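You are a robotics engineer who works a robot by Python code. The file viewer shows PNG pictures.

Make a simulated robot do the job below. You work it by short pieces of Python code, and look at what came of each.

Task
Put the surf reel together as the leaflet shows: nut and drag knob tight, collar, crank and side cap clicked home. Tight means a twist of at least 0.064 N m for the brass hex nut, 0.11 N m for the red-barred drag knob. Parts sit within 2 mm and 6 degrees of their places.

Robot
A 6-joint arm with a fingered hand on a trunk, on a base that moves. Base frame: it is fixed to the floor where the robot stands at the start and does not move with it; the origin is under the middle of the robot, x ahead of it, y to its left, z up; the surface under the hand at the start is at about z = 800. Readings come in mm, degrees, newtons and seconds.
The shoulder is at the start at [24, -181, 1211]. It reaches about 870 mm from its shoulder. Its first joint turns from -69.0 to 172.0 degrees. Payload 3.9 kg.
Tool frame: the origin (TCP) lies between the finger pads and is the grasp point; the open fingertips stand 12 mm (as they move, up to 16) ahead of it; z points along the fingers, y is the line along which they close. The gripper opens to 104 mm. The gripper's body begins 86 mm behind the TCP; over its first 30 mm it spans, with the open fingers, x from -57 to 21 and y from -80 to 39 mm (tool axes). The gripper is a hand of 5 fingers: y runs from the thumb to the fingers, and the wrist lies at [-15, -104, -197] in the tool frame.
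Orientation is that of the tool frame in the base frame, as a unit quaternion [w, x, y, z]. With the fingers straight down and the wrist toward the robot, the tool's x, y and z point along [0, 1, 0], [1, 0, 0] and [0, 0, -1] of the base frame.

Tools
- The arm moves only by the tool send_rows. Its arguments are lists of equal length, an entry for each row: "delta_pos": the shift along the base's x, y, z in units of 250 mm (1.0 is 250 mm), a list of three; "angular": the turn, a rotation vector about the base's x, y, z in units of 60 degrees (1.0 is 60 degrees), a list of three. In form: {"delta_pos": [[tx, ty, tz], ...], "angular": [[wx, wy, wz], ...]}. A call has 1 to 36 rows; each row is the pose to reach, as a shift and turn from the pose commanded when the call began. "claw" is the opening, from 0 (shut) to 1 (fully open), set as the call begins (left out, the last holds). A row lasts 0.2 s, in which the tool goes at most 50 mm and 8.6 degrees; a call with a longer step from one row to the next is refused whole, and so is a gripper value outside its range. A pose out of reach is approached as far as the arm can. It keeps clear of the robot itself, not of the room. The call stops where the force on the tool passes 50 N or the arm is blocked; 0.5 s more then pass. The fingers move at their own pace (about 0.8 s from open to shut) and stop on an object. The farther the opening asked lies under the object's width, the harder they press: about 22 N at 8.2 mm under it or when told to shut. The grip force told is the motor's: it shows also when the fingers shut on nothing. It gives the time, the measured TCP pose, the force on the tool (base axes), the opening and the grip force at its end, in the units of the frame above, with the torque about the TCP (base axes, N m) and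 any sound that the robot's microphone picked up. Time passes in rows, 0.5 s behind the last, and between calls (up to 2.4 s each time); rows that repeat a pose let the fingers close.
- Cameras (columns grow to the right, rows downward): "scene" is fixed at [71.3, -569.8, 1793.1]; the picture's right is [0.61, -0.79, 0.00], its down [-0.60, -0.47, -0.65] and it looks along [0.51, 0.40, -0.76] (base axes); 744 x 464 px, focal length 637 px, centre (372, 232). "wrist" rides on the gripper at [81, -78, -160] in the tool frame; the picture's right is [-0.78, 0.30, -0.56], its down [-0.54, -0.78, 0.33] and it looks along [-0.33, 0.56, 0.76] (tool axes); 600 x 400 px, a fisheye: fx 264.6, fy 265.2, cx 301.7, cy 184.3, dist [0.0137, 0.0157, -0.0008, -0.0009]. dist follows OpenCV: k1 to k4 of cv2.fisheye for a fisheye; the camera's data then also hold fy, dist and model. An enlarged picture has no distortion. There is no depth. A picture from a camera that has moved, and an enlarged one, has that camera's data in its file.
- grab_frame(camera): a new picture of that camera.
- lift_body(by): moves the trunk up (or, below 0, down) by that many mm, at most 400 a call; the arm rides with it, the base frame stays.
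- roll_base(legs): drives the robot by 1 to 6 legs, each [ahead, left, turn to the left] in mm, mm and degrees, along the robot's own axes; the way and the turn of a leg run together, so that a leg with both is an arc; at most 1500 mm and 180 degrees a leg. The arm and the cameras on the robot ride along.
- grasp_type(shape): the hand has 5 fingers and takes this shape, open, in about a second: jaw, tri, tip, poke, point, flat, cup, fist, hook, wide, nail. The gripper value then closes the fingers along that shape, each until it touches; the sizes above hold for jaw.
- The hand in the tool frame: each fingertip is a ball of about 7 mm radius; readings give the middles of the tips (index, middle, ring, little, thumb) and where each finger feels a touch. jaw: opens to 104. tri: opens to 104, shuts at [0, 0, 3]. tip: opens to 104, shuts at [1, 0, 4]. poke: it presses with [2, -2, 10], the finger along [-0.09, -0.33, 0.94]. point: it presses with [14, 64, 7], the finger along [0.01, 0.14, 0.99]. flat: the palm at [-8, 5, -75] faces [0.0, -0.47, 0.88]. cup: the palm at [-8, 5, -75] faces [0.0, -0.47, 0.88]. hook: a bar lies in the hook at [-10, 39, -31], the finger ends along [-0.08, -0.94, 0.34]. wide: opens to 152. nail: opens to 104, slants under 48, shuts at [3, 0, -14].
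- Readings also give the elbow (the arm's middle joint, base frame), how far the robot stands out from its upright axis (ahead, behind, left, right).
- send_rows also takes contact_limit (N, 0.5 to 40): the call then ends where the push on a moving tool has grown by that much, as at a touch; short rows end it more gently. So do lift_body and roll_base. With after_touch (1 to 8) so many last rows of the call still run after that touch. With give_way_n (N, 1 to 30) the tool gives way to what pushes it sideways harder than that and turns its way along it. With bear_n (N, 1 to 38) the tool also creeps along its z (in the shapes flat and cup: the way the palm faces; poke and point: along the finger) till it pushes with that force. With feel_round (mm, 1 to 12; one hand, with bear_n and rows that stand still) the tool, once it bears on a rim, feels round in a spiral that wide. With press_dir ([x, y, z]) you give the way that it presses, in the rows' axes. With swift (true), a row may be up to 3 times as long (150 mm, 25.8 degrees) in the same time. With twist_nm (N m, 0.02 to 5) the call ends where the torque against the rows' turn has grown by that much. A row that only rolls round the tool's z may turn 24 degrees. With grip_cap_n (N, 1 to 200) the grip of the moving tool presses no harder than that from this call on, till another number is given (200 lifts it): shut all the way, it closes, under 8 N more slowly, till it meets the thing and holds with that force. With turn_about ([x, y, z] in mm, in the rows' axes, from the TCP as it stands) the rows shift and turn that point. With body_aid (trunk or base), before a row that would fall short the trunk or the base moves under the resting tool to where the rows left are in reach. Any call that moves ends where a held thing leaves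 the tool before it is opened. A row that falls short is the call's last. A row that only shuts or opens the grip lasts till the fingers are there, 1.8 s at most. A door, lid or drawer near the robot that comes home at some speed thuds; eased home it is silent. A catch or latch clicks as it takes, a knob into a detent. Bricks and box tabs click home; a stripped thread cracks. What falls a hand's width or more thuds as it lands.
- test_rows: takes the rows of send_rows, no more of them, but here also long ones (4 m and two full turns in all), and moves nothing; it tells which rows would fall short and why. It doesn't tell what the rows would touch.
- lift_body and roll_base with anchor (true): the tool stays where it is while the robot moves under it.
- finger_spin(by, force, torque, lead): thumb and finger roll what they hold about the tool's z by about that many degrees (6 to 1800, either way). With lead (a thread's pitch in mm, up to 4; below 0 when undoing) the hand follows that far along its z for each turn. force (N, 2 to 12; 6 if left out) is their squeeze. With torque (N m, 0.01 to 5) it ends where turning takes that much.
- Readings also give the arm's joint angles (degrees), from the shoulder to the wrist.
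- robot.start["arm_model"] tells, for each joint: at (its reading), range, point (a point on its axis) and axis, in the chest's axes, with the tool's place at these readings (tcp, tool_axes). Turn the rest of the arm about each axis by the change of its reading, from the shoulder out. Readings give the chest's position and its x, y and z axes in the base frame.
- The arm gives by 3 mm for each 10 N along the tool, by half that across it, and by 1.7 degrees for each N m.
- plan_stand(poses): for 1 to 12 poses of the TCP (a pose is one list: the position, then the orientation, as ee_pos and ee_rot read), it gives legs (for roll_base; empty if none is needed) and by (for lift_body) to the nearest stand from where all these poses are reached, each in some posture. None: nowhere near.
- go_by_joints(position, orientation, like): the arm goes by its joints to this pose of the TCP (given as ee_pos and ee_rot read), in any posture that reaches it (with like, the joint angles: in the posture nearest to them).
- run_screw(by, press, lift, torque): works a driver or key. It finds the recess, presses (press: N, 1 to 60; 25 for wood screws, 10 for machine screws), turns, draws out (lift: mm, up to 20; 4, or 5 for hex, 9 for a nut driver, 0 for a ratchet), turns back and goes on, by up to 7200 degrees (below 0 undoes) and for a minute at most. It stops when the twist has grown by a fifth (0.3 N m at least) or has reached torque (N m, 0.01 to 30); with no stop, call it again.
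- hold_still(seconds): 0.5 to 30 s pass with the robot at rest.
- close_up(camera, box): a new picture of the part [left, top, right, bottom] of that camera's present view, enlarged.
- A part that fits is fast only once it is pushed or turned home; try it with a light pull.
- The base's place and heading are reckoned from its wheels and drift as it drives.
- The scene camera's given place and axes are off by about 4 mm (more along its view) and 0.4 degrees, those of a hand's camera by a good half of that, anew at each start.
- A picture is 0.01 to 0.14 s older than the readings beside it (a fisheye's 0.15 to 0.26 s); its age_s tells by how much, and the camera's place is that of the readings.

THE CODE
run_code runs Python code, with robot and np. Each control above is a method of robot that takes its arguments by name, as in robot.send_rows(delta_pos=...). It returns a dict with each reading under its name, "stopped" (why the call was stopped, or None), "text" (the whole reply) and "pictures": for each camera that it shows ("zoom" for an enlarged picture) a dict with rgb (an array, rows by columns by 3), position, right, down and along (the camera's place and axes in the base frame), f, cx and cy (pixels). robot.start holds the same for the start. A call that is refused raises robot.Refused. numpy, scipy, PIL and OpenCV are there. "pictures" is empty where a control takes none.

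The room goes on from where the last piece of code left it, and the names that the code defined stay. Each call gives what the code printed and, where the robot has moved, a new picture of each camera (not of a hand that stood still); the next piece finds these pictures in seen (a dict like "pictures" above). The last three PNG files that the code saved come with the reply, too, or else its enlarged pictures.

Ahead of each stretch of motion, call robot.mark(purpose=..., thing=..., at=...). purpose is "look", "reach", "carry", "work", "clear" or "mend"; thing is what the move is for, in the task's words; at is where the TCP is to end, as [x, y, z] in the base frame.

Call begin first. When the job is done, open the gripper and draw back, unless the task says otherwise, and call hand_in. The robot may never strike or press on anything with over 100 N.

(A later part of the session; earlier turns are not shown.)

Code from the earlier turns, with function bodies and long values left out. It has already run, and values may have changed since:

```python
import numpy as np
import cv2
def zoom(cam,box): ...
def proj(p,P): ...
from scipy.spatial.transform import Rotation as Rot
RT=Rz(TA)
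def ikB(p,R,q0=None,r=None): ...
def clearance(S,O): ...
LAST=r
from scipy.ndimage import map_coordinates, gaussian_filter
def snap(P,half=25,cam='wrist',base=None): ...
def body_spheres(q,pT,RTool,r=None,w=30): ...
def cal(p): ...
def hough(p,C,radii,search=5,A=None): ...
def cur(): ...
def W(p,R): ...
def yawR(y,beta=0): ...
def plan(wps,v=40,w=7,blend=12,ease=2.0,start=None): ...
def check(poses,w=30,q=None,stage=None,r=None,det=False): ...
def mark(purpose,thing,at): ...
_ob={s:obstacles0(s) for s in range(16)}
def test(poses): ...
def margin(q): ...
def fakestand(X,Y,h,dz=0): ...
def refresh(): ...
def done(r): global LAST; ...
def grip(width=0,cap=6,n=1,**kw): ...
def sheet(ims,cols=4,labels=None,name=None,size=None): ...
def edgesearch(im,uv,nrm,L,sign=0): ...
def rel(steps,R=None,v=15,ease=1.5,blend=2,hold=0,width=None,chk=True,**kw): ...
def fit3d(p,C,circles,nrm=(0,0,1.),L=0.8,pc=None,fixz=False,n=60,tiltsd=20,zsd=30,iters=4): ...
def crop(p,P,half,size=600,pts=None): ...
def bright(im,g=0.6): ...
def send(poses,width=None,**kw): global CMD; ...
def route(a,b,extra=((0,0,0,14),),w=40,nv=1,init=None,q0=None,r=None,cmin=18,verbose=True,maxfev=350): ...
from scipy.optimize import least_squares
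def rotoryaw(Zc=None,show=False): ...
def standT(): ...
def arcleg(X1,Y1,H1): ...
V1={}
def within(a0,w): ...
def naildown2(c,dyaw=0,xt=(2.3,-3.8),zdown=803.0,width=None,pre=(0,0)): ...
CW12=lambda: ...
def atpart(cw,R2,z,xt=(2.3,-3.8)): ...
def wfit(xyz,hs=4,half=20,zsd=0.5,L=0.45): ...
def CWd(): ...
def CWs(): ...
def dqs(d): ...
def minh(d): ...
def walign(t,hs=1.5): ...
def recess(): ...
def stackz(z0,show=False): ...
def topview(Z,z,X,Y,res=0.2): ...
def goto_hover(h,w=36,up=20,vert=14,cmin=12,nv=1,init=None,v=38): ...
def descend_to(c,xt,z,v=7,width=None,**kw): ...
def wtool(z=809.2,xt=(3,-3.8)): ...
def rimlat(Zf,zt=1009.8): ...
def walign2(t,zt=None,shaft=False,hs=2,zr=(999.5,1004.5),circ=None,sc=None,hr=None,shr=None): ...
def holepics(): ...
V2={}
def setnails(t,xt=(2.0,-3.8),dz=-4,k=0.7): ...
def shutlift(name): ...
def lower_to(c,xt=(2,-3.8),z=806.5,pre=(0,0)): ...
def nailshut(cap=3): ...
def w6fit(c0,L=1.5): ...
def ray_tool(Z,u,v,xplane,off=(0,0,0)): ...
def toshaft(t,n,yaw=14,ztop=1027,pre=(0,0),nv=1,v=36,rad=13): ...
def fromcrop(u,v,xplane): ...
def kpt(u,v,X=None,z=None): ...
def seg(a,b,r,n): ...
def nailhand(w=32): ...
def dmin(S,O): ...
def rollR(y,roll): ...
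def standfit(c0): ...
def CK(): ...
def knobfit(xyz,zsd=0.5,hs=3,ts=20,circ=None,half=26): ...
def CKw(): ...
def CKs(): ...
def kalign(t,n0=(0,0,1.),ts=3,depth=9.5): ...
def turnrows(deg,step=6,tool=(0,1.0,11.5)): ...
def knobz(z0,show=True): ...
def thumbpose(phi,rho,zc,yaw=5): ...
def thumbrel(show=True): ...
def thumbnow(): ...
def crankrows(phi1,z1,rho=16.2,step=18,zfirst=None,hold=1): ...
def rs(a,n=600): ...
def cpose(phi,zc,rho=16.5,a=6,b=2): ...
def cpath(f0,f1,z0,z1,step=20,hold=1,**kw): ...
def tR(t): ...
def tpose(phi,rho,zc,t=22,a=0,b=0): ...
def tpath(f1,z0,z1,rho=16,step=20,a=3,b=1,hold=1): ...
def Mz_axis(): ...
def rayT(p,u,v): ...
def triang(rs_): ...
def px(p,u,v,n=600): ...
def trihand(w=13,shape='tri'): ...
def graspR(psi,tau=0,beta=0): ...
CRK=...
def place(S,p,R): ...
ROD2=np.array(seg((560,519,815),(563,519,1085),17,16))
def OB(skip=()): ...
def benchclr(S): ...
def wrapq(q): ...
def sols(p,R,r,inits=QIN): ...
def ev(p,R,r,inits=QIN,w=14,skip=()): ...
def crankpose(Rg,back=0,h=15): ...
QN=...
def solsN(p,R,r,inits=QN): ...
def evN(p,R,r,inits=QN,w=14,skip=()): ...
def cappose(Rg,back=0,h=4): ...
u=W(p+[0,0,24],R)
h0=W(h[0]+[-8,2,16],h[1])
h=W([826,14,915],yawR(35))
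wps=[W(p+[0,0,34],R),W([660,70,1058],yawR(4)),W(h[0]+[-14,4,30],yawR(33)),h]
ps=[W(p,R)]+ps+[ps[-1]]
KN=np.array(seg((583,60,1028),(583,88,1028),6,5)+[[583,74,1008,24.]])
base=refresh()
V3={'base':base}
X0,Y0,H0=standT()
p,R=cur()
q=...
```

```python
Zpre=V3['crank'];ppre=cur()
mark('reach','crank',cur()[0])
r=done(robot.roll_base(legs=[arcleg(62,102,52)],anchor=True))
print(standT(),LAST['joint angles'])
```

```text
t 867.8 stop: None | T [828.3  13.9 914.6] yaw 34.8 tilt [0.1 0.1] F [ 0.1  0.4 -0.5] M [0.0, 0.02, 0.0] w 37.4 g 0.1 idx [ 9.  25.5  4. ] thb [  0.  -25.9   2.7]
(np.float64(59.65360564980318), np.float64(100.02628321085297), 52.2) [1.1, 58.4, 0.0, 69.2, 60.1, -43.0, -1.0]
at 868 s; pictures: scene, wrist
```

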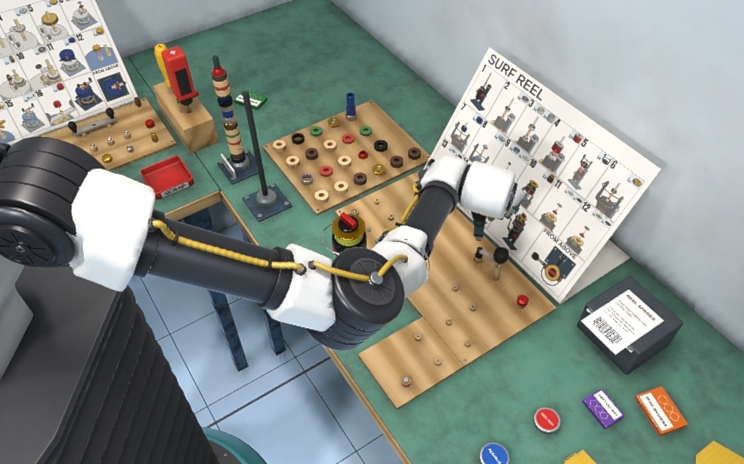

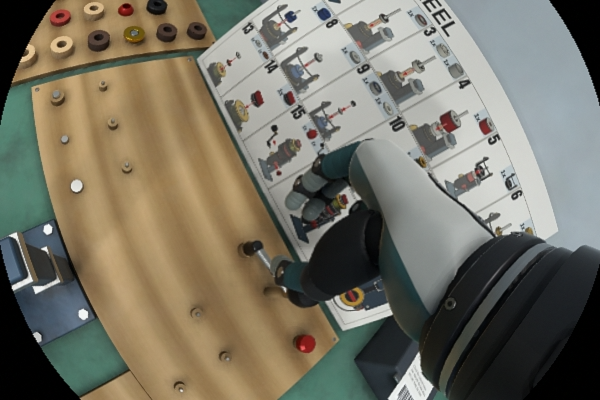

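```python
base=refresh();Zw=snap(RT@np.array([829,8,832.]),26,base=base);Zc=snap(RT@np.array([833,-10,850.]),45,'scene')
V3['crank2']=Zw;V3['crankS']=Zc;V3['cap2']=snap(RT@np.array([829,-108,820.]),20,base=base)
cp=RT.T@np.array(cal(Zw)['position']);ca=np.degrees(np.arctan2(cp[1]-15,cp[0]-829));print(cp.round(),ca)
ims=[]
for Z in (Zpre,Zw):
    C0=hough(cal(Z),RT@np.array([829,15,843.]),[5.3],6)
    c1,n1,i1,o1=fit3d(Z,C0,[(5.3,0,lambda a:~within(-90,55)(a))],fixz=True,tiltsd=0.3,L=0.6,n=80);s1=fit3d.scale
    c2,n2_,i2,o2=fit3d(Z,np.r_[c1[:2],821.5],[(8.5,0,within(ca,100))],fixz=True,tiltsd=0.3,L=1.0,n=80);s2=fit3d.scale
    c3,n3,i3,o3=fit3d(Z,np.r_[c1[:2],807.5],[(8.5,0,within(ca,75))],fixz=True,tiltsd=0.3,L=1.5,n=80);s3=fit3d.scale
    print((RT.T@c1).round(2),round(5.3*s1,2),i1,'|',(RT.T@c2).round(2),round(8.5*s2,2),i2,'|',(RT.T@c3).round(2),round(8.5*s3,2),i3)
    o=o1.copy()
    for oo in (o2,o3): k_=(oo!=Z['rgb']).any(2);o[k_]=oo[k_]
    ims.append(bright(o,0.7))
sheet(ims+[bright(Zc['rgb'],0.7)],3)
```

```text
[ 715.   33. 1075.] 170.89516704716195
[827.37  16.14 843.  ] 5.15 0.7454545454545455 | [827.27  15.84 821.5 ] 8.11 0.8444444444444444 | [827.04  15.82 807.5 ] 8.61 0.9696969696969697
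[828.44  11.47 843.  ] 5.17 0.8363636363636363 | [828.31  11.14 821.5 ] 8.13 0.8222222222222222 | [828.14  11.08 807.5 ] 8.7 0.9090909090909091
at 868 s; pictures: i338.png
```

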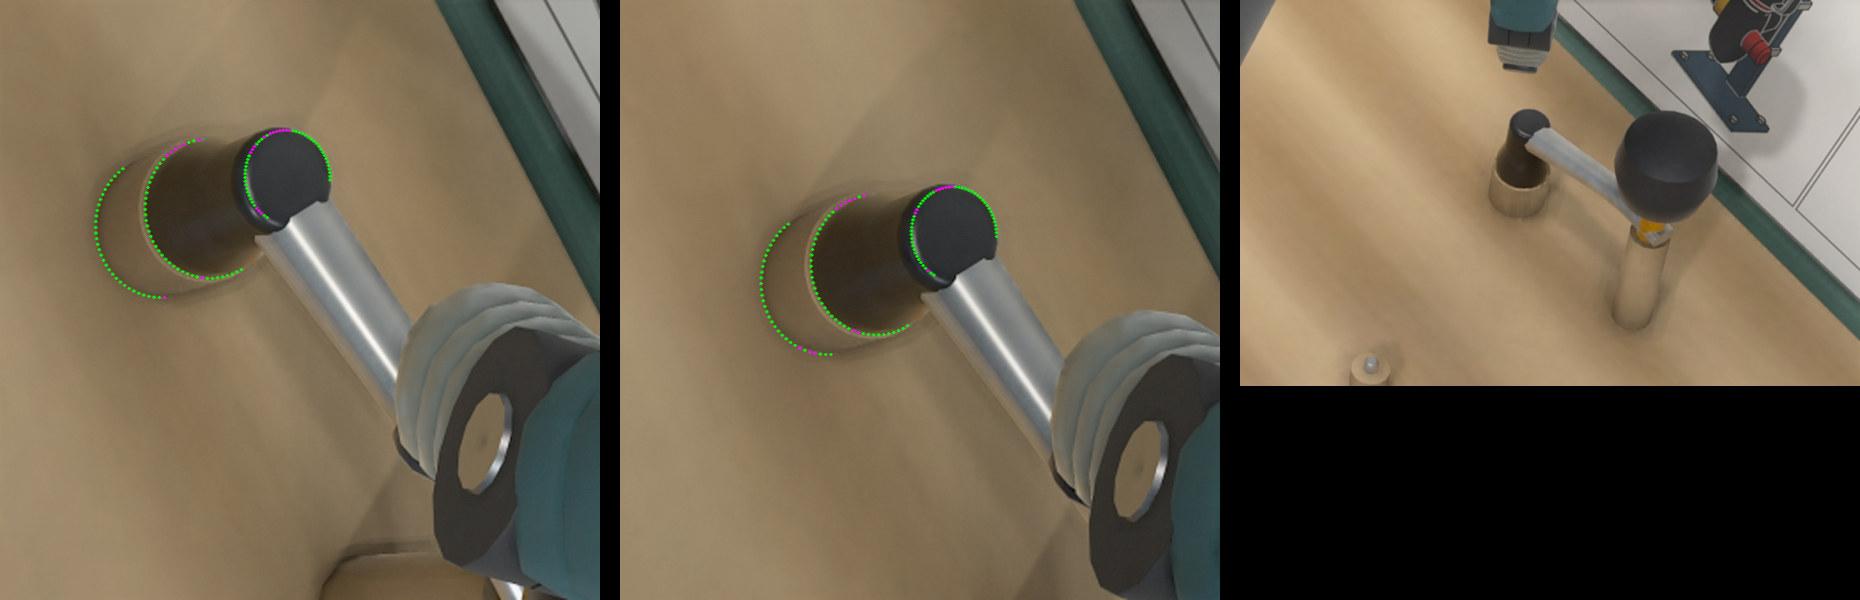

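```python
Z=V1['crank'];pc=cal(Z);cp=RT.T@np.array(pc['position']);print(cp.round(),Z['rgb'].shape)
o,d=rayT(Z,*px(Z,92,88,450));top=o+d*(843-o[2])/d[2];print(top.round(1),d.round(2))
ca=np.degrees(np.arctan2(cp[1]-top[1],cp[0]-top[0]))
c1,n1,i1,o1=fit3d(Z,RT@top,[(5.2,0,lambda a:~within(-90,55)(a)),(8.7,-35.5,within(ca,75)),(8.7,-21.5,within(ca,90))],tiltsd=0.3,L=0.8,n=80,zsd=5);c1T=RT.T@c1;print(c1T.round(2),i1)
# rectify onto the vertical plane through the axis, facing the camera
dirh=np.r_[(c1T-cp)[:2],0];dirh/=np.linalg.norm(dirh);rt=np.cross(dirh,[0,0,1.])
res=0.06;us=np.arange(-16,16,res);zs_=np.arange(8,-42,-res);G=np.stack(np.meshgrid(zs_,us,indexing='ij'),-1)
Pt=(c1T+G[...,1:2]*rt+G[...,0:1]*np.array([0,0,1.])).reshape(-1,3)@RT.T;uv=(proj(pc,Pt)-.5).reshape(G.shape).astype(np.float32)
im=bright(cv2.remap(Z['rgb'],uv[...,0],uv[...,1],cv2.INTER_CUBIC),0.6).copy()
for z in range(0,-41,-5):
    v=int((8-z)/res);cv2.putText(im,str(z),(2,v+4),0,0.5,(255,255,255),1)
    for u in (-8,-7,-6,-5,0,5,6,7,8): cv2.circle(im,(int((u+16)/res),v),1,(0,255,0),-1)
sheet([im,bright(crop(dict(Z,rgb=o1),c1-[0,0,15],26,800),0.6)],2)
```

```text
[624.  -3. 986.] (600, 600, 3)
[830.6  19.6 843. ] [ 0.82  0.09 -0.57]
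[832.16  19.44 842.78] 0.7441860465116279
at 868 s; pictures: i339.png
```

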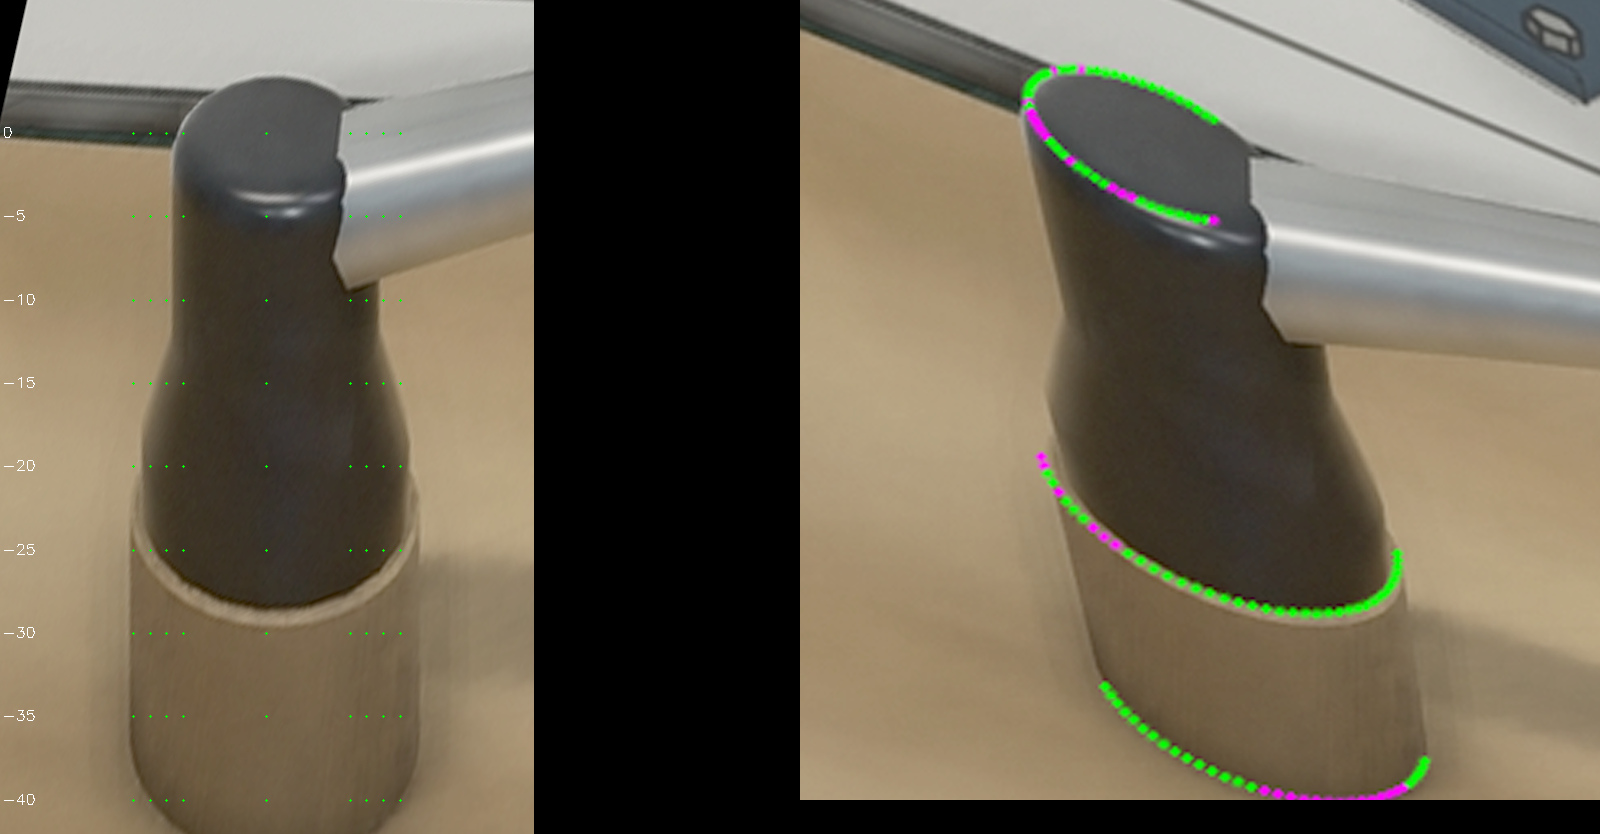

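```python
CO=np.array([0.4,-4.4,0])
def hubfit(guess,show=False):
    base=refresh();Z=snap(RT@np.r_[guess[:2],830.],22,base=base);cp=RT.T@np.array(cal(Z)['position']);ca=np.degrees(np.arctan2(cp[1]-guess[1],cp[0]-guess[0]))
    C0=hough(cal(Z),RT@np.r_[guess[:2],843.],[5.3],4)
    c1,n1,i1,o1=fit3d(Z,C0,[(5.2,0,lambda a:~within(-90,55)(a)),(8.7,-35.5,within(ca,70)),(8.1,-21.5,within(ca,80))],fixz=True,tiltsd=0.3,L=0.7,n=80)
    hubfit.im=o1;hubfit.Z=Z;p,R=cur();c=RT.T@c1;t=R.T@(c-p)
    print('hub top cam',c.round(2),'tool(cam)',t.round(2),'inl %.2f'%i1);return c
for g in [(33,0,-3),(34,-3,-3),(36,-3,-3),(36,-5,-3)]:
    Rg=graspR(*g);a=evN(*crankpose(Rg,0,13),LAST,QN[1:2]);b=evN(*crankpose(Rg,22,13),LAST,QN[1:2])
    H=place(trihand(9),np.array([0,0,12.5])-Rg@[-0.6,1.2,3.4],Rg)
    print(g,'m %.0f c %.0f'%a[:2],a[2],a[3].round(),'| back m %.0f c %.0f'%b[:2],b[2],'curled',dmin(H[-18:],CRK)[0],'thumb',dmin(H[:8],CRK)[0])
hc=hubfit(np.array([828.3,11.2]))
```

```text
(33, 0, -3) m 10 c 38 bench [ 19.   0.   0.  50. -65. -97.  -1.] | back m 9 c 23 ('rod', 50) curled -0.2 thumb 0.2
(34, -3, -3) m 9 c 34 bench [ 18.  -0.   0.  49. -66. -97.  -2.] | back m 9 c 26 ('rod', 50) curled 2.4 thumb 0.1
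(36, -3, -3) m 9 c 39 bench [ 19.   0.   0.  49. -65. -97.  -4.] | back m 9 c 24 ('rod', 50) curled 3.1 thumb -0.0
(36, -5, -3) m 9 c 36 bench [ 18.  -0.   0.  49. -67. -96.  -5.] | back m 9 c 27 ('rod', 50) curled 4.5 thumb 0.0
hub top cam [828.44  11.41 843.  ] tool(cam) [-2.68 -0.8  71.8 ] inl 0.86
at 868 s; pictures: 2870_zoom.png
```

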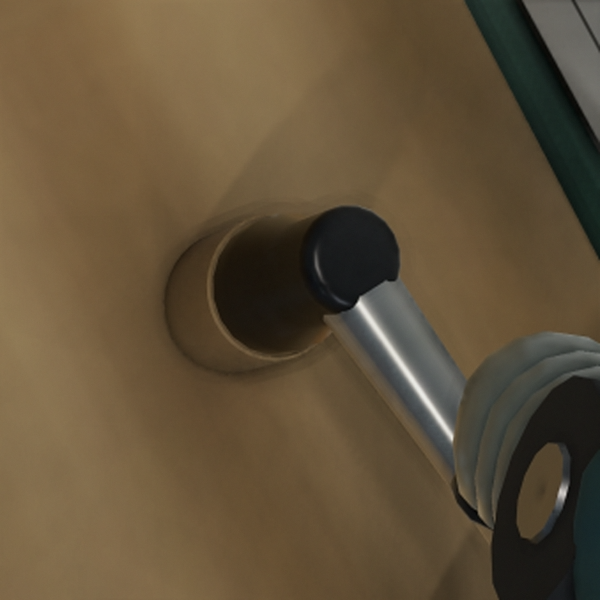

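```python
RG1=graspR(35,-4,-3);HT=np.array([-0.6,1.2,3.4])+CO   # where the hub axis should be, camera tool coords
def hubpose(hc,up=0): return W(np.r_[hc[:2],834.3+up]-RG1@HT,RG1)
t=hubpose(hc,15);print(t[0])
ps=plan([W(t[0]+[-1,0,25],RG1),t],v=16,w=5,blend=6,ease=2);ps+=[ps[-1]]
print(len(ps),test(ps))
mark('reach','crank',hubpose(hc)[0])
r=send(ps,32);hc=hubfit(hc);print(hubpose(hc)[0]-cur()[0])
Zc=snap(RT@np.array([833,-10,862.]),50,'scene')
sheet([bright(hubfit.im,0.6),bright(Zc['rgb'],0.6)],2)
```

```text
[830.65734382  13.51229491 852.84018534]
7 every row is in reach
t 870.0 stop: None | T [830.9  12.9 852.9] yaw 35.4 tilt [ 4.7 -1.4] F [-0.2 -0.1 -0.7] M [-0.03, 0.01, 0.0] w 31.1 g 0.1 idx [ 8.8 22.6  4.2] thb [  0.5 -22.8   2.7]
    joints allow a turn about the tool's z of : [100.0, -20.0]
    meas-CMD [-2.  -2.9 -1.6] meas-target [ 0.3 -0.6  0.1]
hub top cam [830.17  13.16 843.  ] tool(cam) [ 1.19 -2.56 11.13] inl 0.84
[  0.34385464   1.33045675 -16.46704885]
at 870 s; pictures: scene, wrist, i340.png
```

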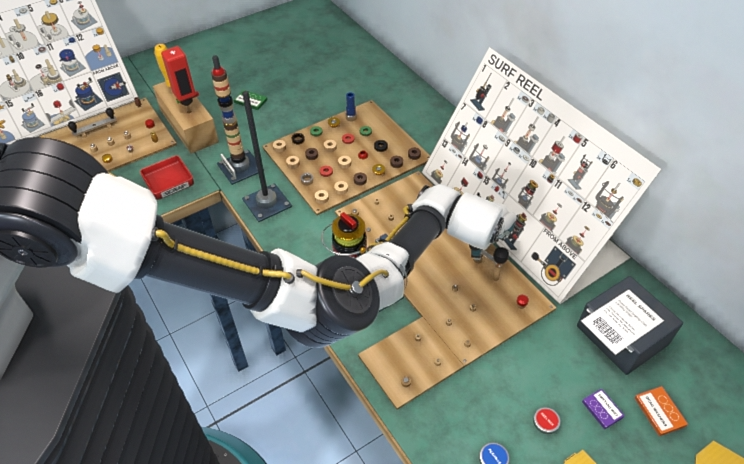

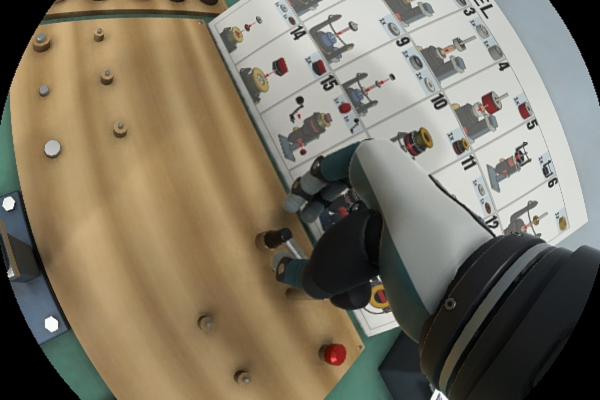

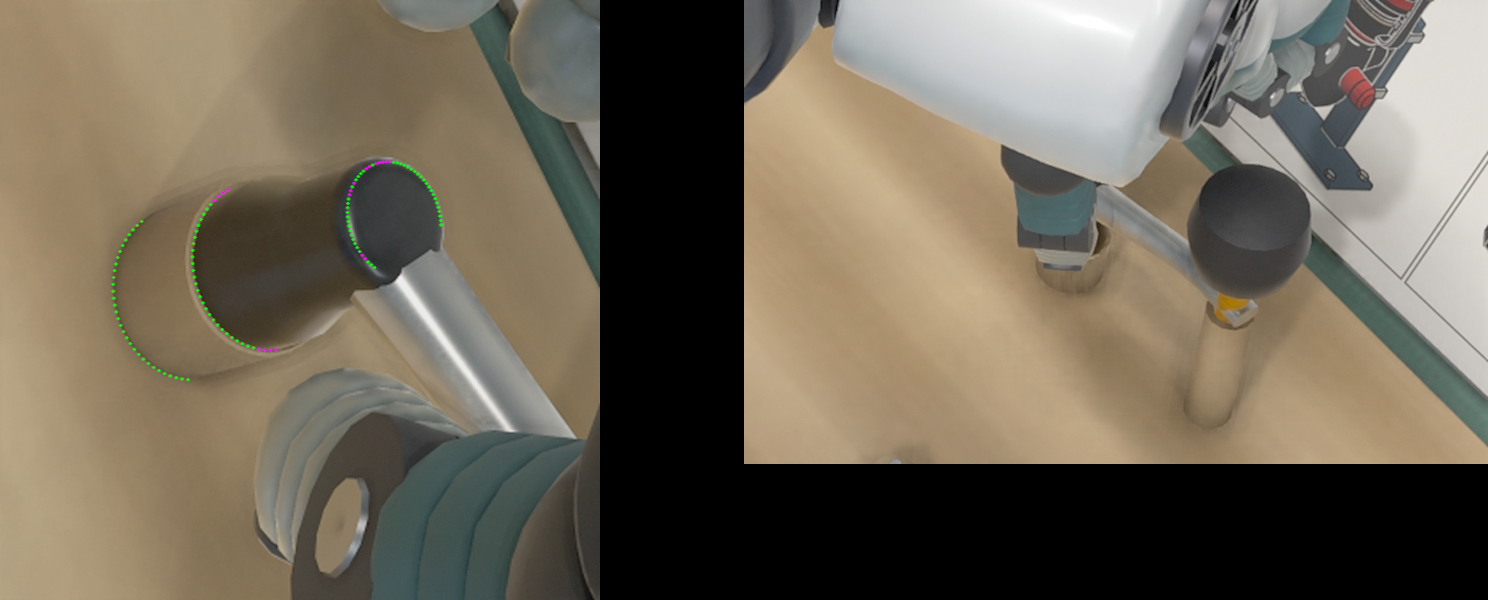

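```python
dlt=hubpose(hc)[0]-cur()[0]+[-0.2,0,0.6]
r=rel([dlt*[0.8,0.8,0.5],dlt],v=4.5,hold=1,width=23,contact_limit=3)
hc=hubfit(hc);print(hubpose(hc)[0]-cur()[0])
Zc=snap(RT@np.array([833,-10,862.]),50,'scene')
sheet([bright(hubfit.im,0.6),bright(Zc['rgb'],0.6)],2)
```

```text
t 871.6 stop: None | T [831.5  13.5 837.9] yaw 35.4 tilt [ 4.7 -1.4] F [ 0.  -0.4  0.3] M [-0.03, 0.0, -0.01] w 22.9 g 0.0 idx [ 8.6 19.1  4. ] thb [  0.3 -20.    3.6]
    joints allow a turn about the tool's z of : [90.0, -10.0]
    meas-CMD [-1.5 -3.6 -0.7] meas-target [-0.6 -1.7 -0.5]
hub top cam [828.07  13.04 843.  ] tool(cam) [ 0.23 -2.66 -5.23] inl 0.77
[-0.50225413  0.88498724 -0.09457321]
at 872 s; pictures: scene, wrist, i341.png
```

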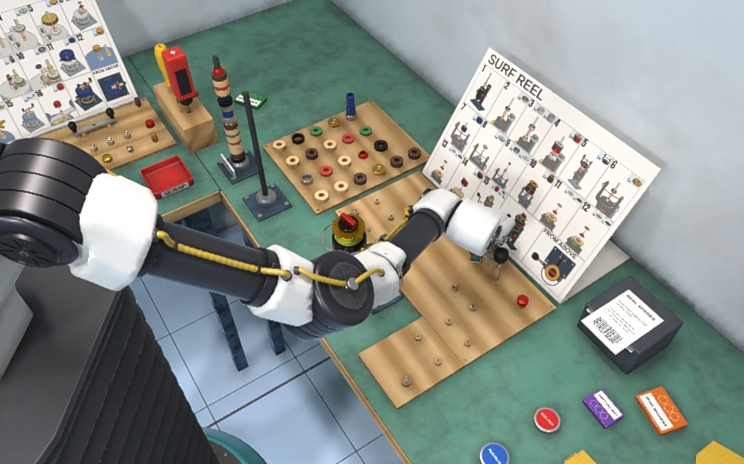

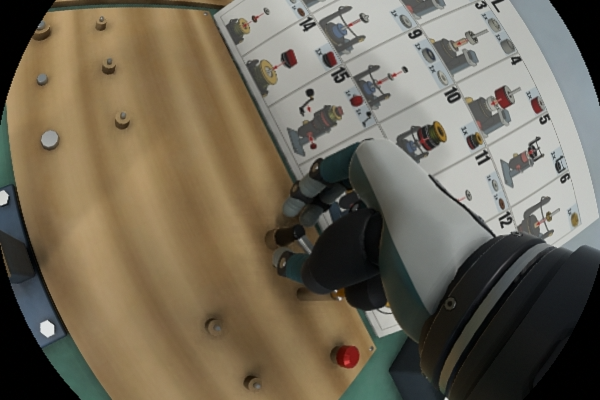

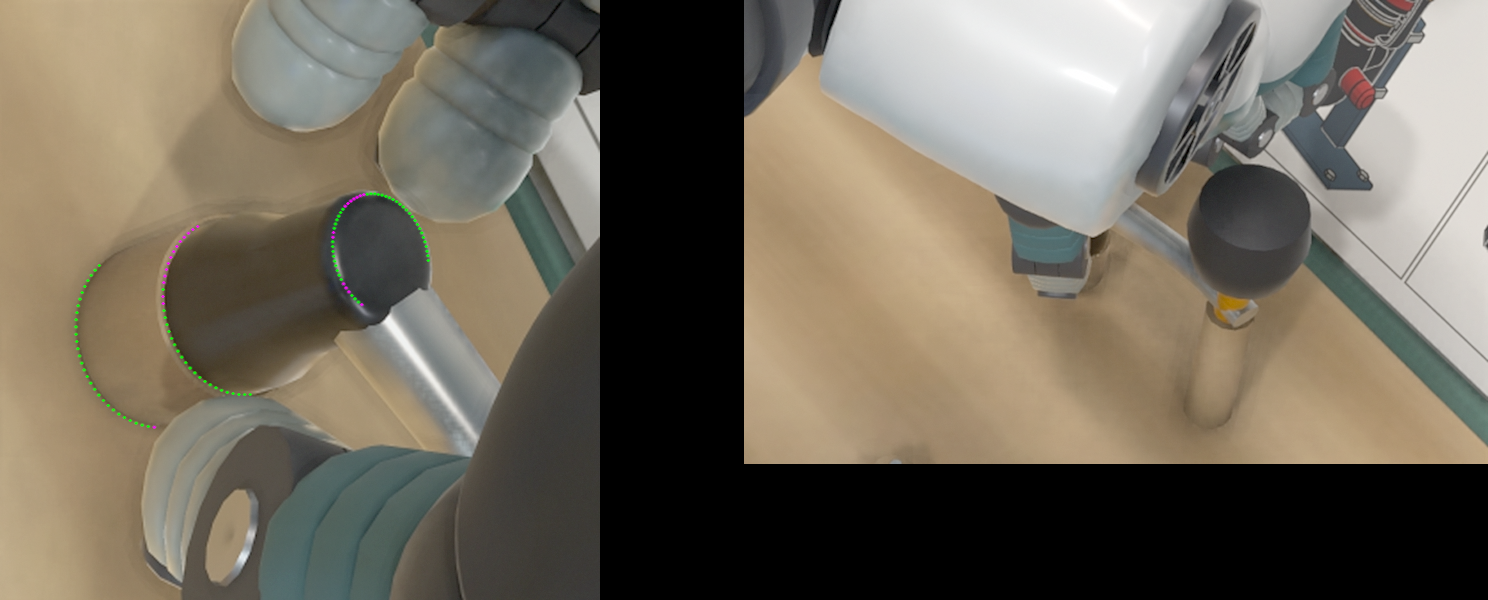

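```python
BOXH=[255,205,325,275];BOXK=[290,255,400,325]
def crankviews(): refresh();return dict(h=zoom('wrist',BOXH),k=zoom('wrist',BOXK),pose=cur(),tips=LAST['fingertips'])
CV0=crankviews()
mark('reach','crank',cur()[0])
r=grip(0,cap=16,n=2)
CV1=crankviews()
sheet([bright(CV0['h']['rgb'],0.6),bright(CV0['k']['rgb'],0.6),bright(CV1['h']['rgb'],0.6),bright(CV1['k']['rgb'],0.6)],2)
```

```text
t 873.1 stop: None | T [830.7  12.4 838.9] yaw 35.4 tilt [ 4.7 -1.4] F [-0.6 -0.4 -0.2] M [-0.01, -0.01, 0.04] w 2.5 g 11.2 idx [8.7 8.8 3.5] thb [ 1.5 -9.6  3.1]
    mean force : [-0.29, -0.16, 0.02]
    touch : [[3.8, 6.8, 5.5], [-6.1, 6.0, 3.8], None, None, [-0.3, -4.3, 2.9]]
    joints allow a turn about the tool's z of : [90.0, -10.0]
at 873 s; pictures: scene, wrist, i342.png
```

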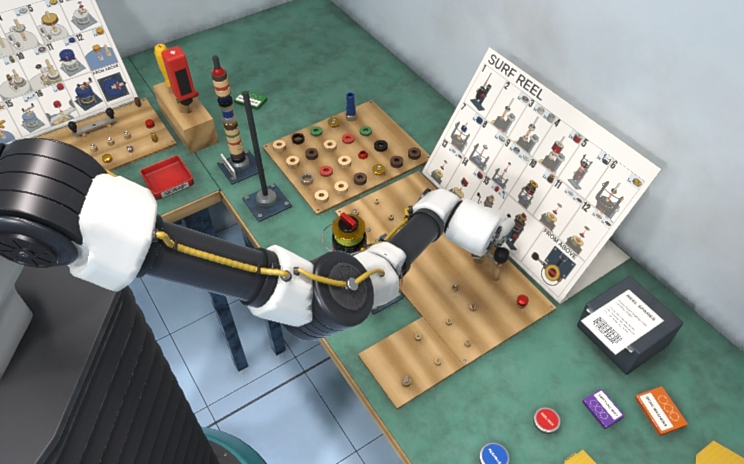

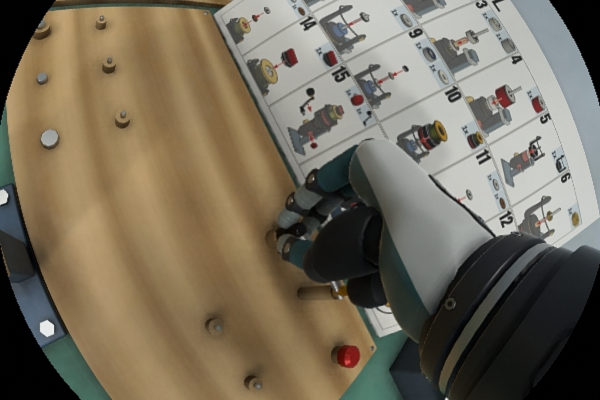

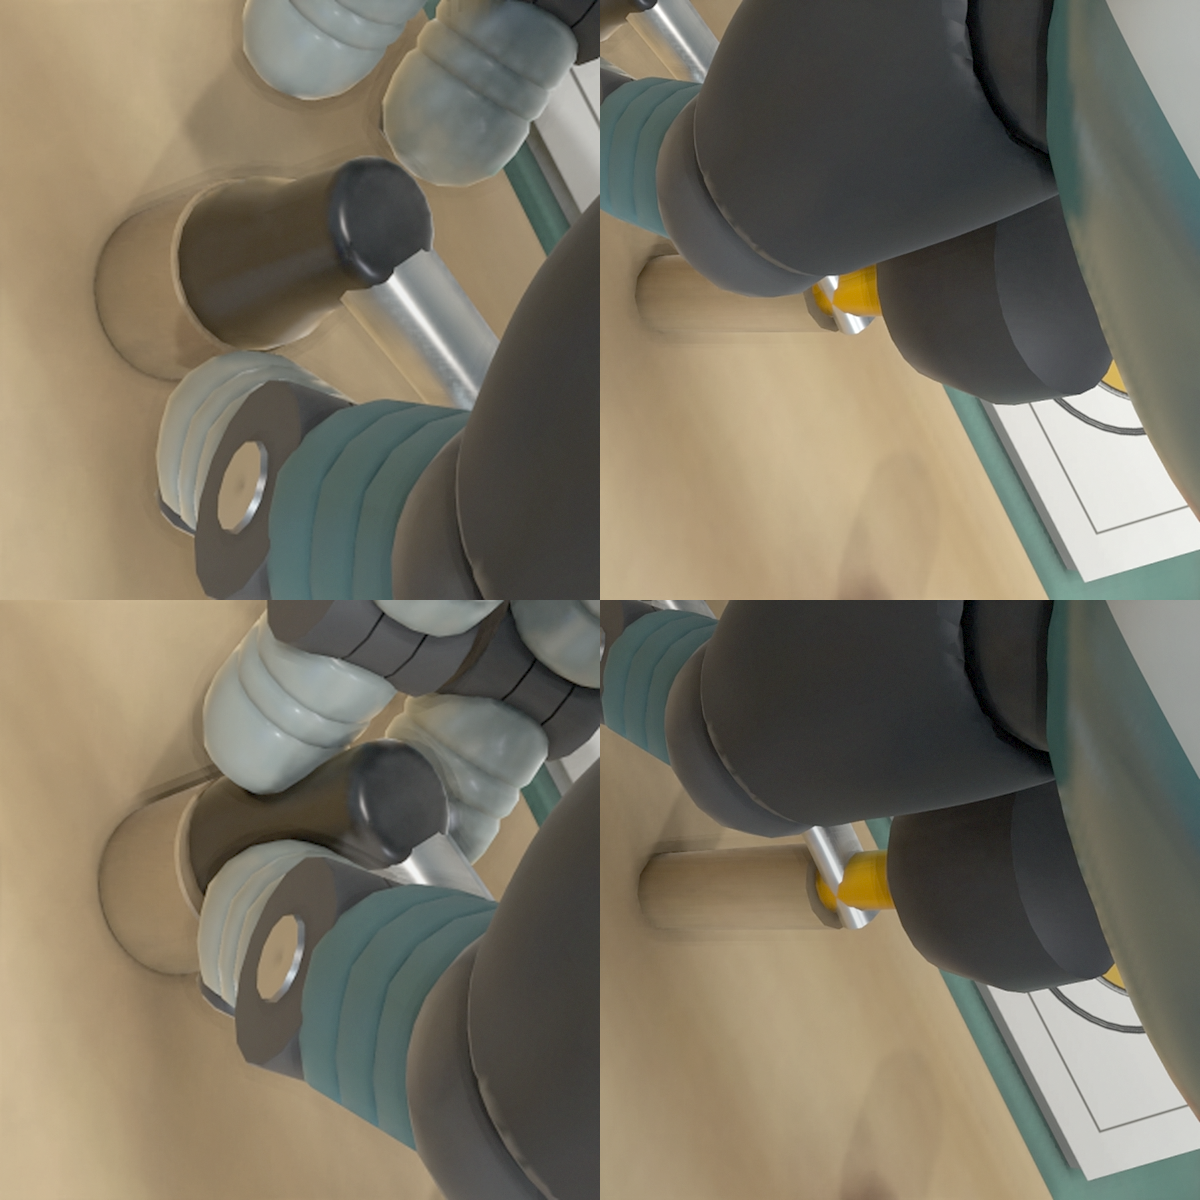

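```python
refresh();print(LAST['grasp_force'],LAST['gripper_width'])
mark('carry','crank',cur()[0]+[0,0,26])
r=rel([[0,0,26]],v=5,hold=1,contact_limit=6)
CV2=crankviews()
Zc=snap(RT@np.array([833,-10,872.]),50,'scene')
sheet([bright(CV2['h']['rgb'],0.6),bright(CV2['k']['rgb'],0.6),bright(Zc['rgb'],0.6)],3)
```

```text
11.2 2.5
t 874.9 stop: None | T [830.6  12.5 863.9] yaw 35.4 tilt [ 4.7 -1.4] F [0.1 0.4 0.3] M [0.0, 0.01, 0.0] w 0.4 g 11.2 idx [9.3 7.  4.1] thb [ 1.5 -9.6  3.1]
    touch : [[4.7, 5.3, 3.6], [-5.4, 6.4, 4.9], None, None, [-0.2, -4.6, 3.7]]
    joints allow a turn about the tool's z of : [100.0, -20.0]
    meas-CMD [-2.4 -4.6 -0.7] meas-target [ 0.3 -0.6 -0. ]
at 875 s; pictures: scene, wrist, i343.png
```

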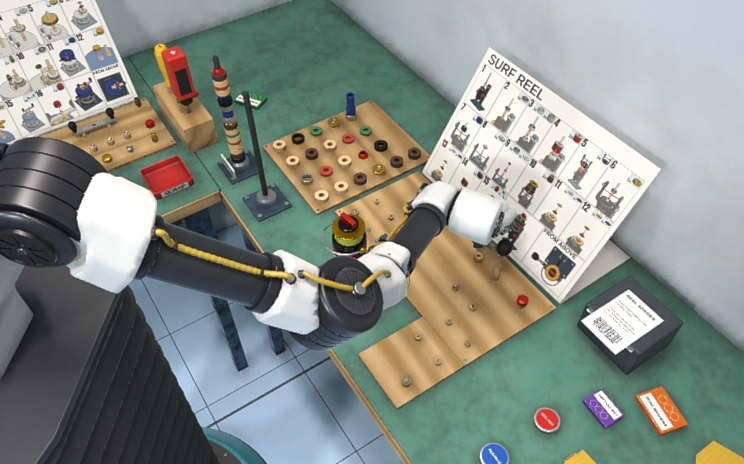

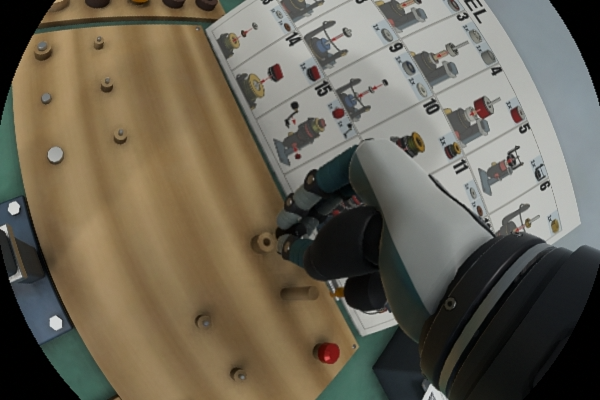

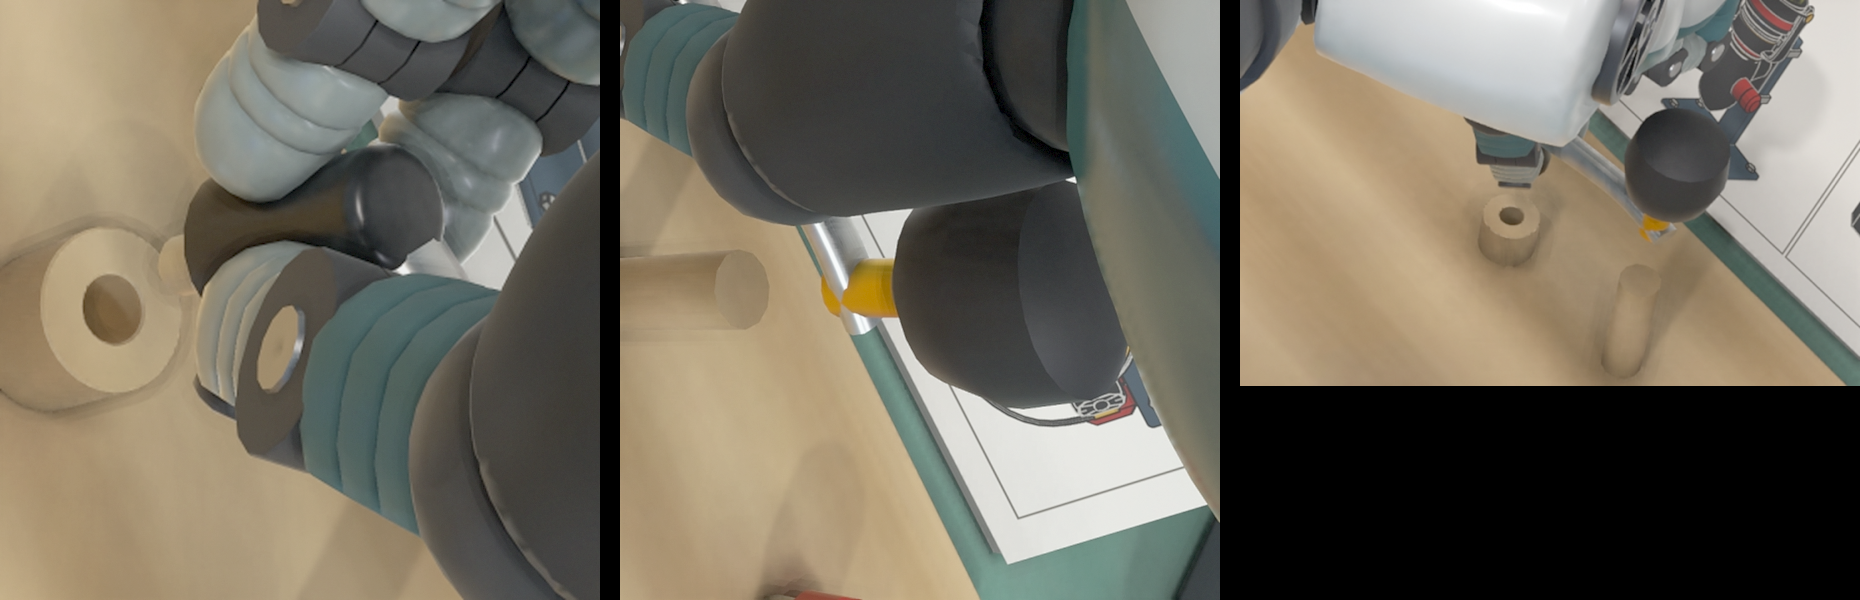

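```python
print(LAST['fingertips'],LAST['gripper_width'])
def rectify(Z,c,zr,half=18,res=0.07,marks=(-14,-12,-10,-8,-4,0,4,8,10,12,14)):
    pc=cal(Z);cp=RT.T@np.array(pc['position']);dirh=np.r_[(c-cp)[:2],0];dirh/=np.linalg.norm(dirh);rt=np.cross(dirh,[0,0,1.])
    us=np.arange(-half,half,res);zs_=np.arange(zr[1],zr[0],-res);G=np.stack(np.meshgrid(zs_,us,indexing='ij'),-1)
    Pt=(np.r_[c[:2],0]+G[...,1:2]*rt+G[...,0:1]*np.array([0,0,1.])).reshape(-1,3)@RT.T;uv=(proj(pc,Pt)-.5).reshape(G.shape).astype(np.float32)
    im=bright(cv2.remap(Z['rgb'],uv[...,0],uv[...,1],cv2.INTER_CUBIC),0.55).copy()
    for z in range(int(np.ceil(zr[0]/5)*5),int(zr[1]),5):
        v=int((zr[1]-z)/res);cv2.putText(im,str(z),(2,v+4),0,0.45,(255,255,255),1)
        for u in marks: cv2.circle(im,(int((u+half)/res),v),1,(0,255,0),-1)
    print('elev %.1f'%np.degrees(np.arctan2(cp[2]-np.mean(zr),np.linalg.norm((cp-c)[:2]))))
    return im
ims=[];HUBS={}
for nm,Z in (('c',V2['crank_c']),('v1',V1['crank']),('S',V3['crankS'])):
    cp=RT.T@np.array(cal(Z)['position']);ca=np.degrees(np.arctan2(cp[1]-15,cp[0]-830))
    C0=hough(cal(Z),RT@np.array([831,17,843.]),[5.3],7)
    c1,n1,i1,o1=fit3d(Z,C0,[(5.2,0,lambda a:~within(-90,55)(a)),(8.7,-35.5,within(ca,70)),(8.1,-21.5,within(ca,80))],fixz=True,tiltsd=0.3,L=0.9,n=80)
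    c=RT.T@c1;HUBS[nm]=c;print(nm,c.round(2),i1)
    ims.append(rectify(Z,c+[0,-53.3,0],(838,902),res=0.08))
sheet(ims,3)
```

```text
[[9.3, 7.0, 4.1], [-8.6, 8.9, 5.0], [-24.9, -5.4, -64.8], [-36.1, -4.4, -71.6], [1.5, -9.6, 3.1]] 0.4
c [830.94  18.78 843.  ] 0.9344262295081968
elev 39.5
v1 [831.73  19.1  843.  ] 0.8760330578512396
elev 29.0
S [832.71  16.59 843.  ] 0.9016393442622951
elev 50.9
at 875 s; pictures: i344.png
```

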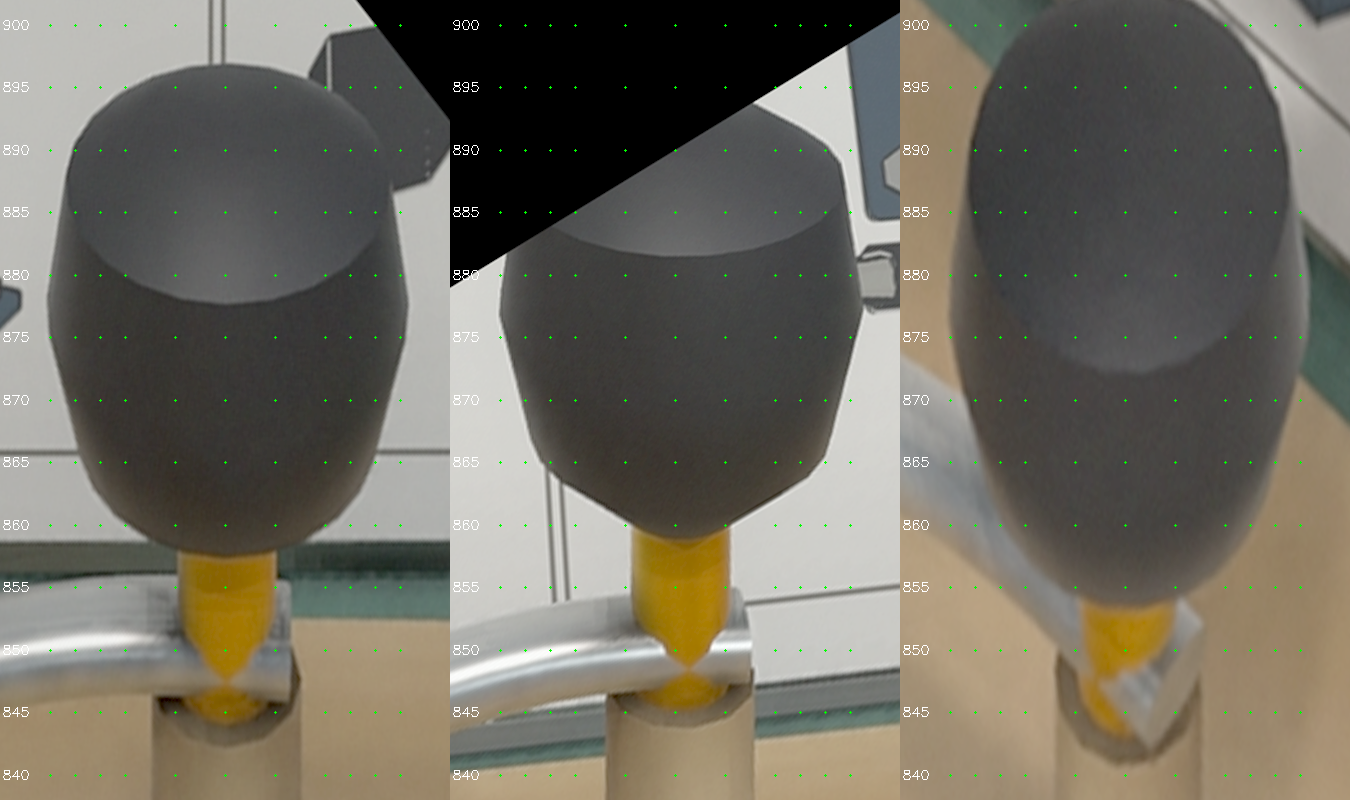

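```python
KY=-53.6
def mfit(views,pose,Rc,tc,feats,L=0.9,iters=5,rsd=(8,8,8),tsd=(2,2,2),n=72):
    # feats: (view, radius, cx, cy, z, lo, hi) angles relative to camera azimuth in the part frame
    p,R=pose;x=np.zeros(6);G=[]
    for vi,Z in enumerate(views):
        pc=cal(Z);cam=Rc.T@(R.T@(RT.T@np.array(pc['position'])-p)-tc);M=[];Tn=[]
        for v,rad,cx,cy,z,lo,hi in feats:
            if v!=vi: continue
            a0=np.degrees(np.arctan2(cam[1]-cy,cam[0]-cx));th=np.radians(a0+np.linspace(lo,hi,max(4,int(n*(hi-lo)/360))))
            M.append(np.c_[cx+rad*np.cos(th),cy+rad*np.sin(th),np.full(len(th),z)]);Tn.append(np.c_[-np.sin(th),np.cos(th),0*th])
        G.append((pc,np.vstack(M),np.vstack(Tn),gaussian_filter(Z['rgb'].astype(float)**0.6*9,(0.8,0.8,0)),Z))
    piv=np.array([0,0,13.])
    def ps_(x): Rn=Rc@Rot.from_rotvec(np.radians(x[3:])).as_matrix();return Rn,tc+Rc@piv+x[:3]-Rn@piv
    def pr(x,pc,M): Rn,tn=ps_(x);return proj(pc,((M@Rn.T+tn)@R.T+p)@RT.T)
    for it in range(iters):
        D=[]
        for pc,M,Tn,im,Z in G:
            uv=pr(x,pc,M);t=pr(x,pc,M+0.01*Tn)-uv;t/=np.linalg.norm(t,axis=1)[:,None];nn=np.c_[t[:,1],-t[:,0]];s=Z['f']/190
            d,g,ok=edgesearch(im,uv,nn,max(2.5,s*L/1.4**it));D.append((uv+nn*d[:,None],nn,np.minimum(g/np.median(g),1.2)*ok,ok))
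        def f(x):
            e=np.concatenate([((pr(x,g[0],g[1])-d[0])*d[1]).sum(1)*d[2]/0.7 for g,d in zip(G,D)])
            return np.r_[np.sign(e)*np.sqrt(np.log1p(e*e)),x[:3]/tsd,x[3:]/rsd]
        x=least_squares(f,x).x
    ims=[];inl=[]
    for g,d in zip(G,D):
        e=np.abs(((pr(x,g[0],g[1])-d[0])*d[1]).sum(1));i_=(e<1.5)&d[3];inl.append(round(i_.mean(),2));o=bright(g[4]['rgb'],0.6).copy()
        for (u,v),i in zip(pr(x,g[0],g[1])-.5,i_): cv2.circle(o,(int(u*16),int(v*16)),18,(0,255,0) if i else (255,0,255),-1,cv2.LINE_AA,4)
        ims.append(o)
    Rn,tn=ps_(x);return Rn,tn,x,inl,ims
FK=[(1,12.8,0,KY,66.5,-40,120),(1,11.8,0,KY,45.5,-35,60),(1,14.4,0,KY,56.5,65,100),(1,3.9,0,KY,27,-40,50)]
FH0=[(0,5.2,0,0,22,-200,-95),(0,6.2,0,0,21,-110,-80),(0,8,0,0,0.3,-70,60),(0,8,0,0,3.5,-100,-80)]
p0,R0p=CV0['pose'];Rc0=R0p.T;tc0=R0p.T@(np.r_[hc[:2],821.]-p0)
Ra,ta,x,inl,ims=mfit([CV0['h'],CV0['k']],CV0['pose'],Rc0,tc0,FH0+FK);print(x.round(2),inl)
FH=[(0,5.2,0,0,22,-200,-95),(0,6.2,0,0,21,-110,-80),(0,8,0,0,0.3,-55,15)]
Rb,tb,x2,inl2,ims2=mfit([CV2['h'],CV2['k']],CV2['pose'],Ra,ta,FH+FK,L=1.6,iters=7);print(x2.round(2),inl2)
sheet(ims+ims2,2)
```

```text
[-1.51  1.08  2.52 -0.55  0.41 -0.78] [np.float64(0.93), np.float64(0.78)]
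[ 1.19  0.48 -2.81  1.83 -0.93  0.3 ] [np.float64(0.95), np.float64(0.95)]
at 875 s; pictures: i345.png
```

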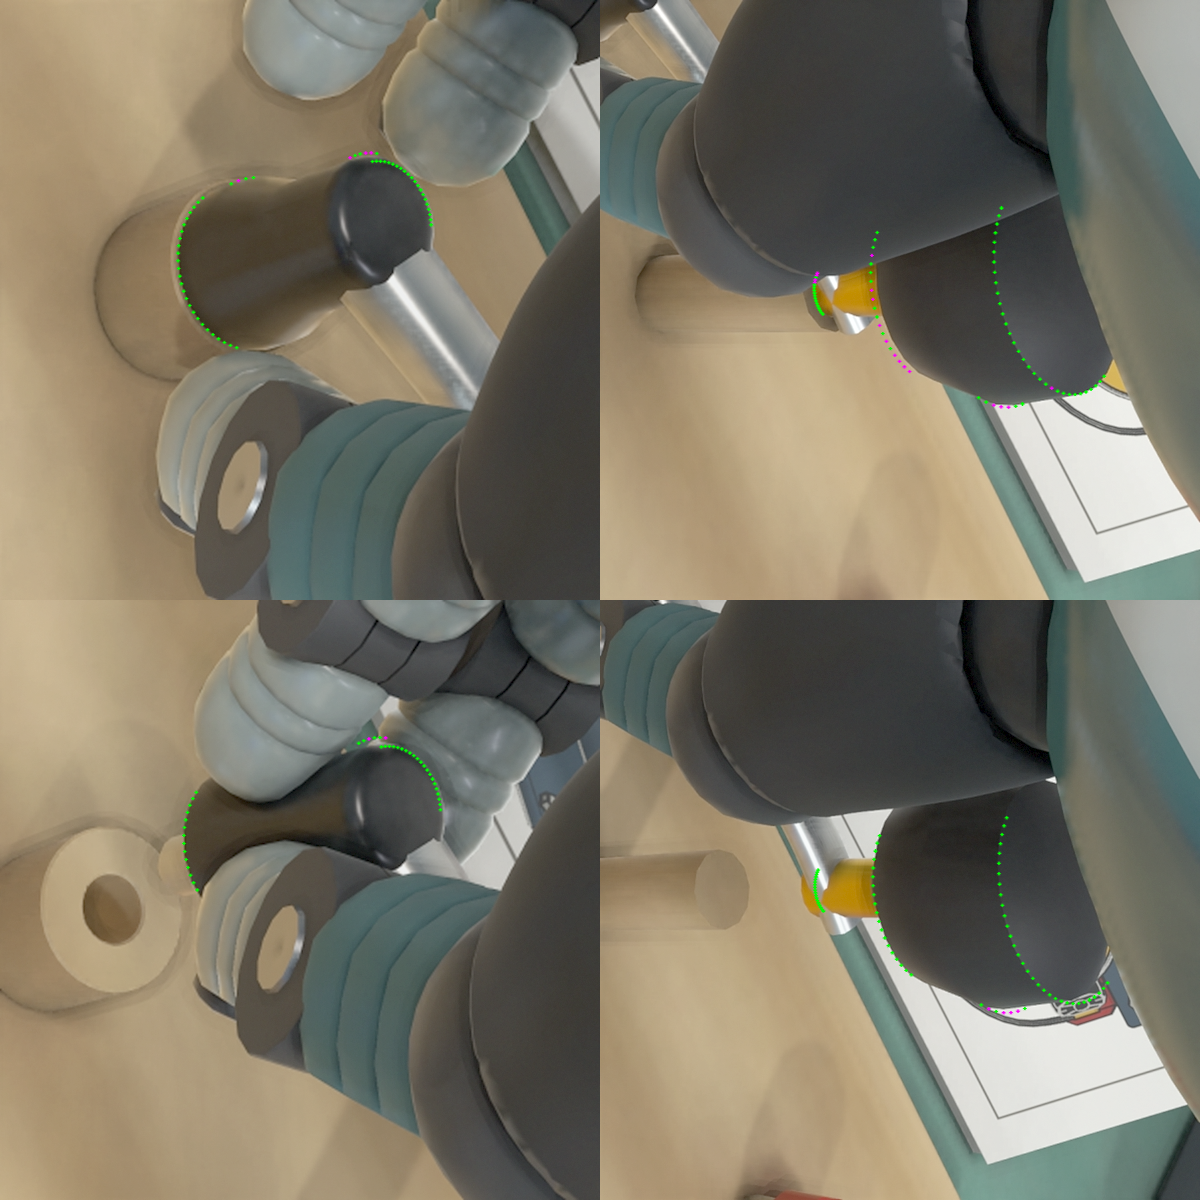

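```python
def cr(Z,box,k=3): a=bright(Z['rgb'],0.5)[box[1]:box[3],box[0]:box[2]];return cv2.resize(a,None,fx=k,fy=k,interpolation=cv2.INTER_CUBIC)
print([ (c['k']['f'],c['k']['cx'],c['k']['cy'],c['k']['rgb'].shape) for c in (CV0,CV1,CV2)])
sheet([cr(c['k'],(180,210,560,430)) for c in (CV0,CV1,CV2)],1)
```

```text
[(1254.6, 61.2, -255.8, (600, 600, 3)), (1254.6, 61.2, -255.8, (600, 600, 3)), (1254.6, 61.2, -255.8, (600, 600, 3))]
at 875 s; pictures: i346.png
```

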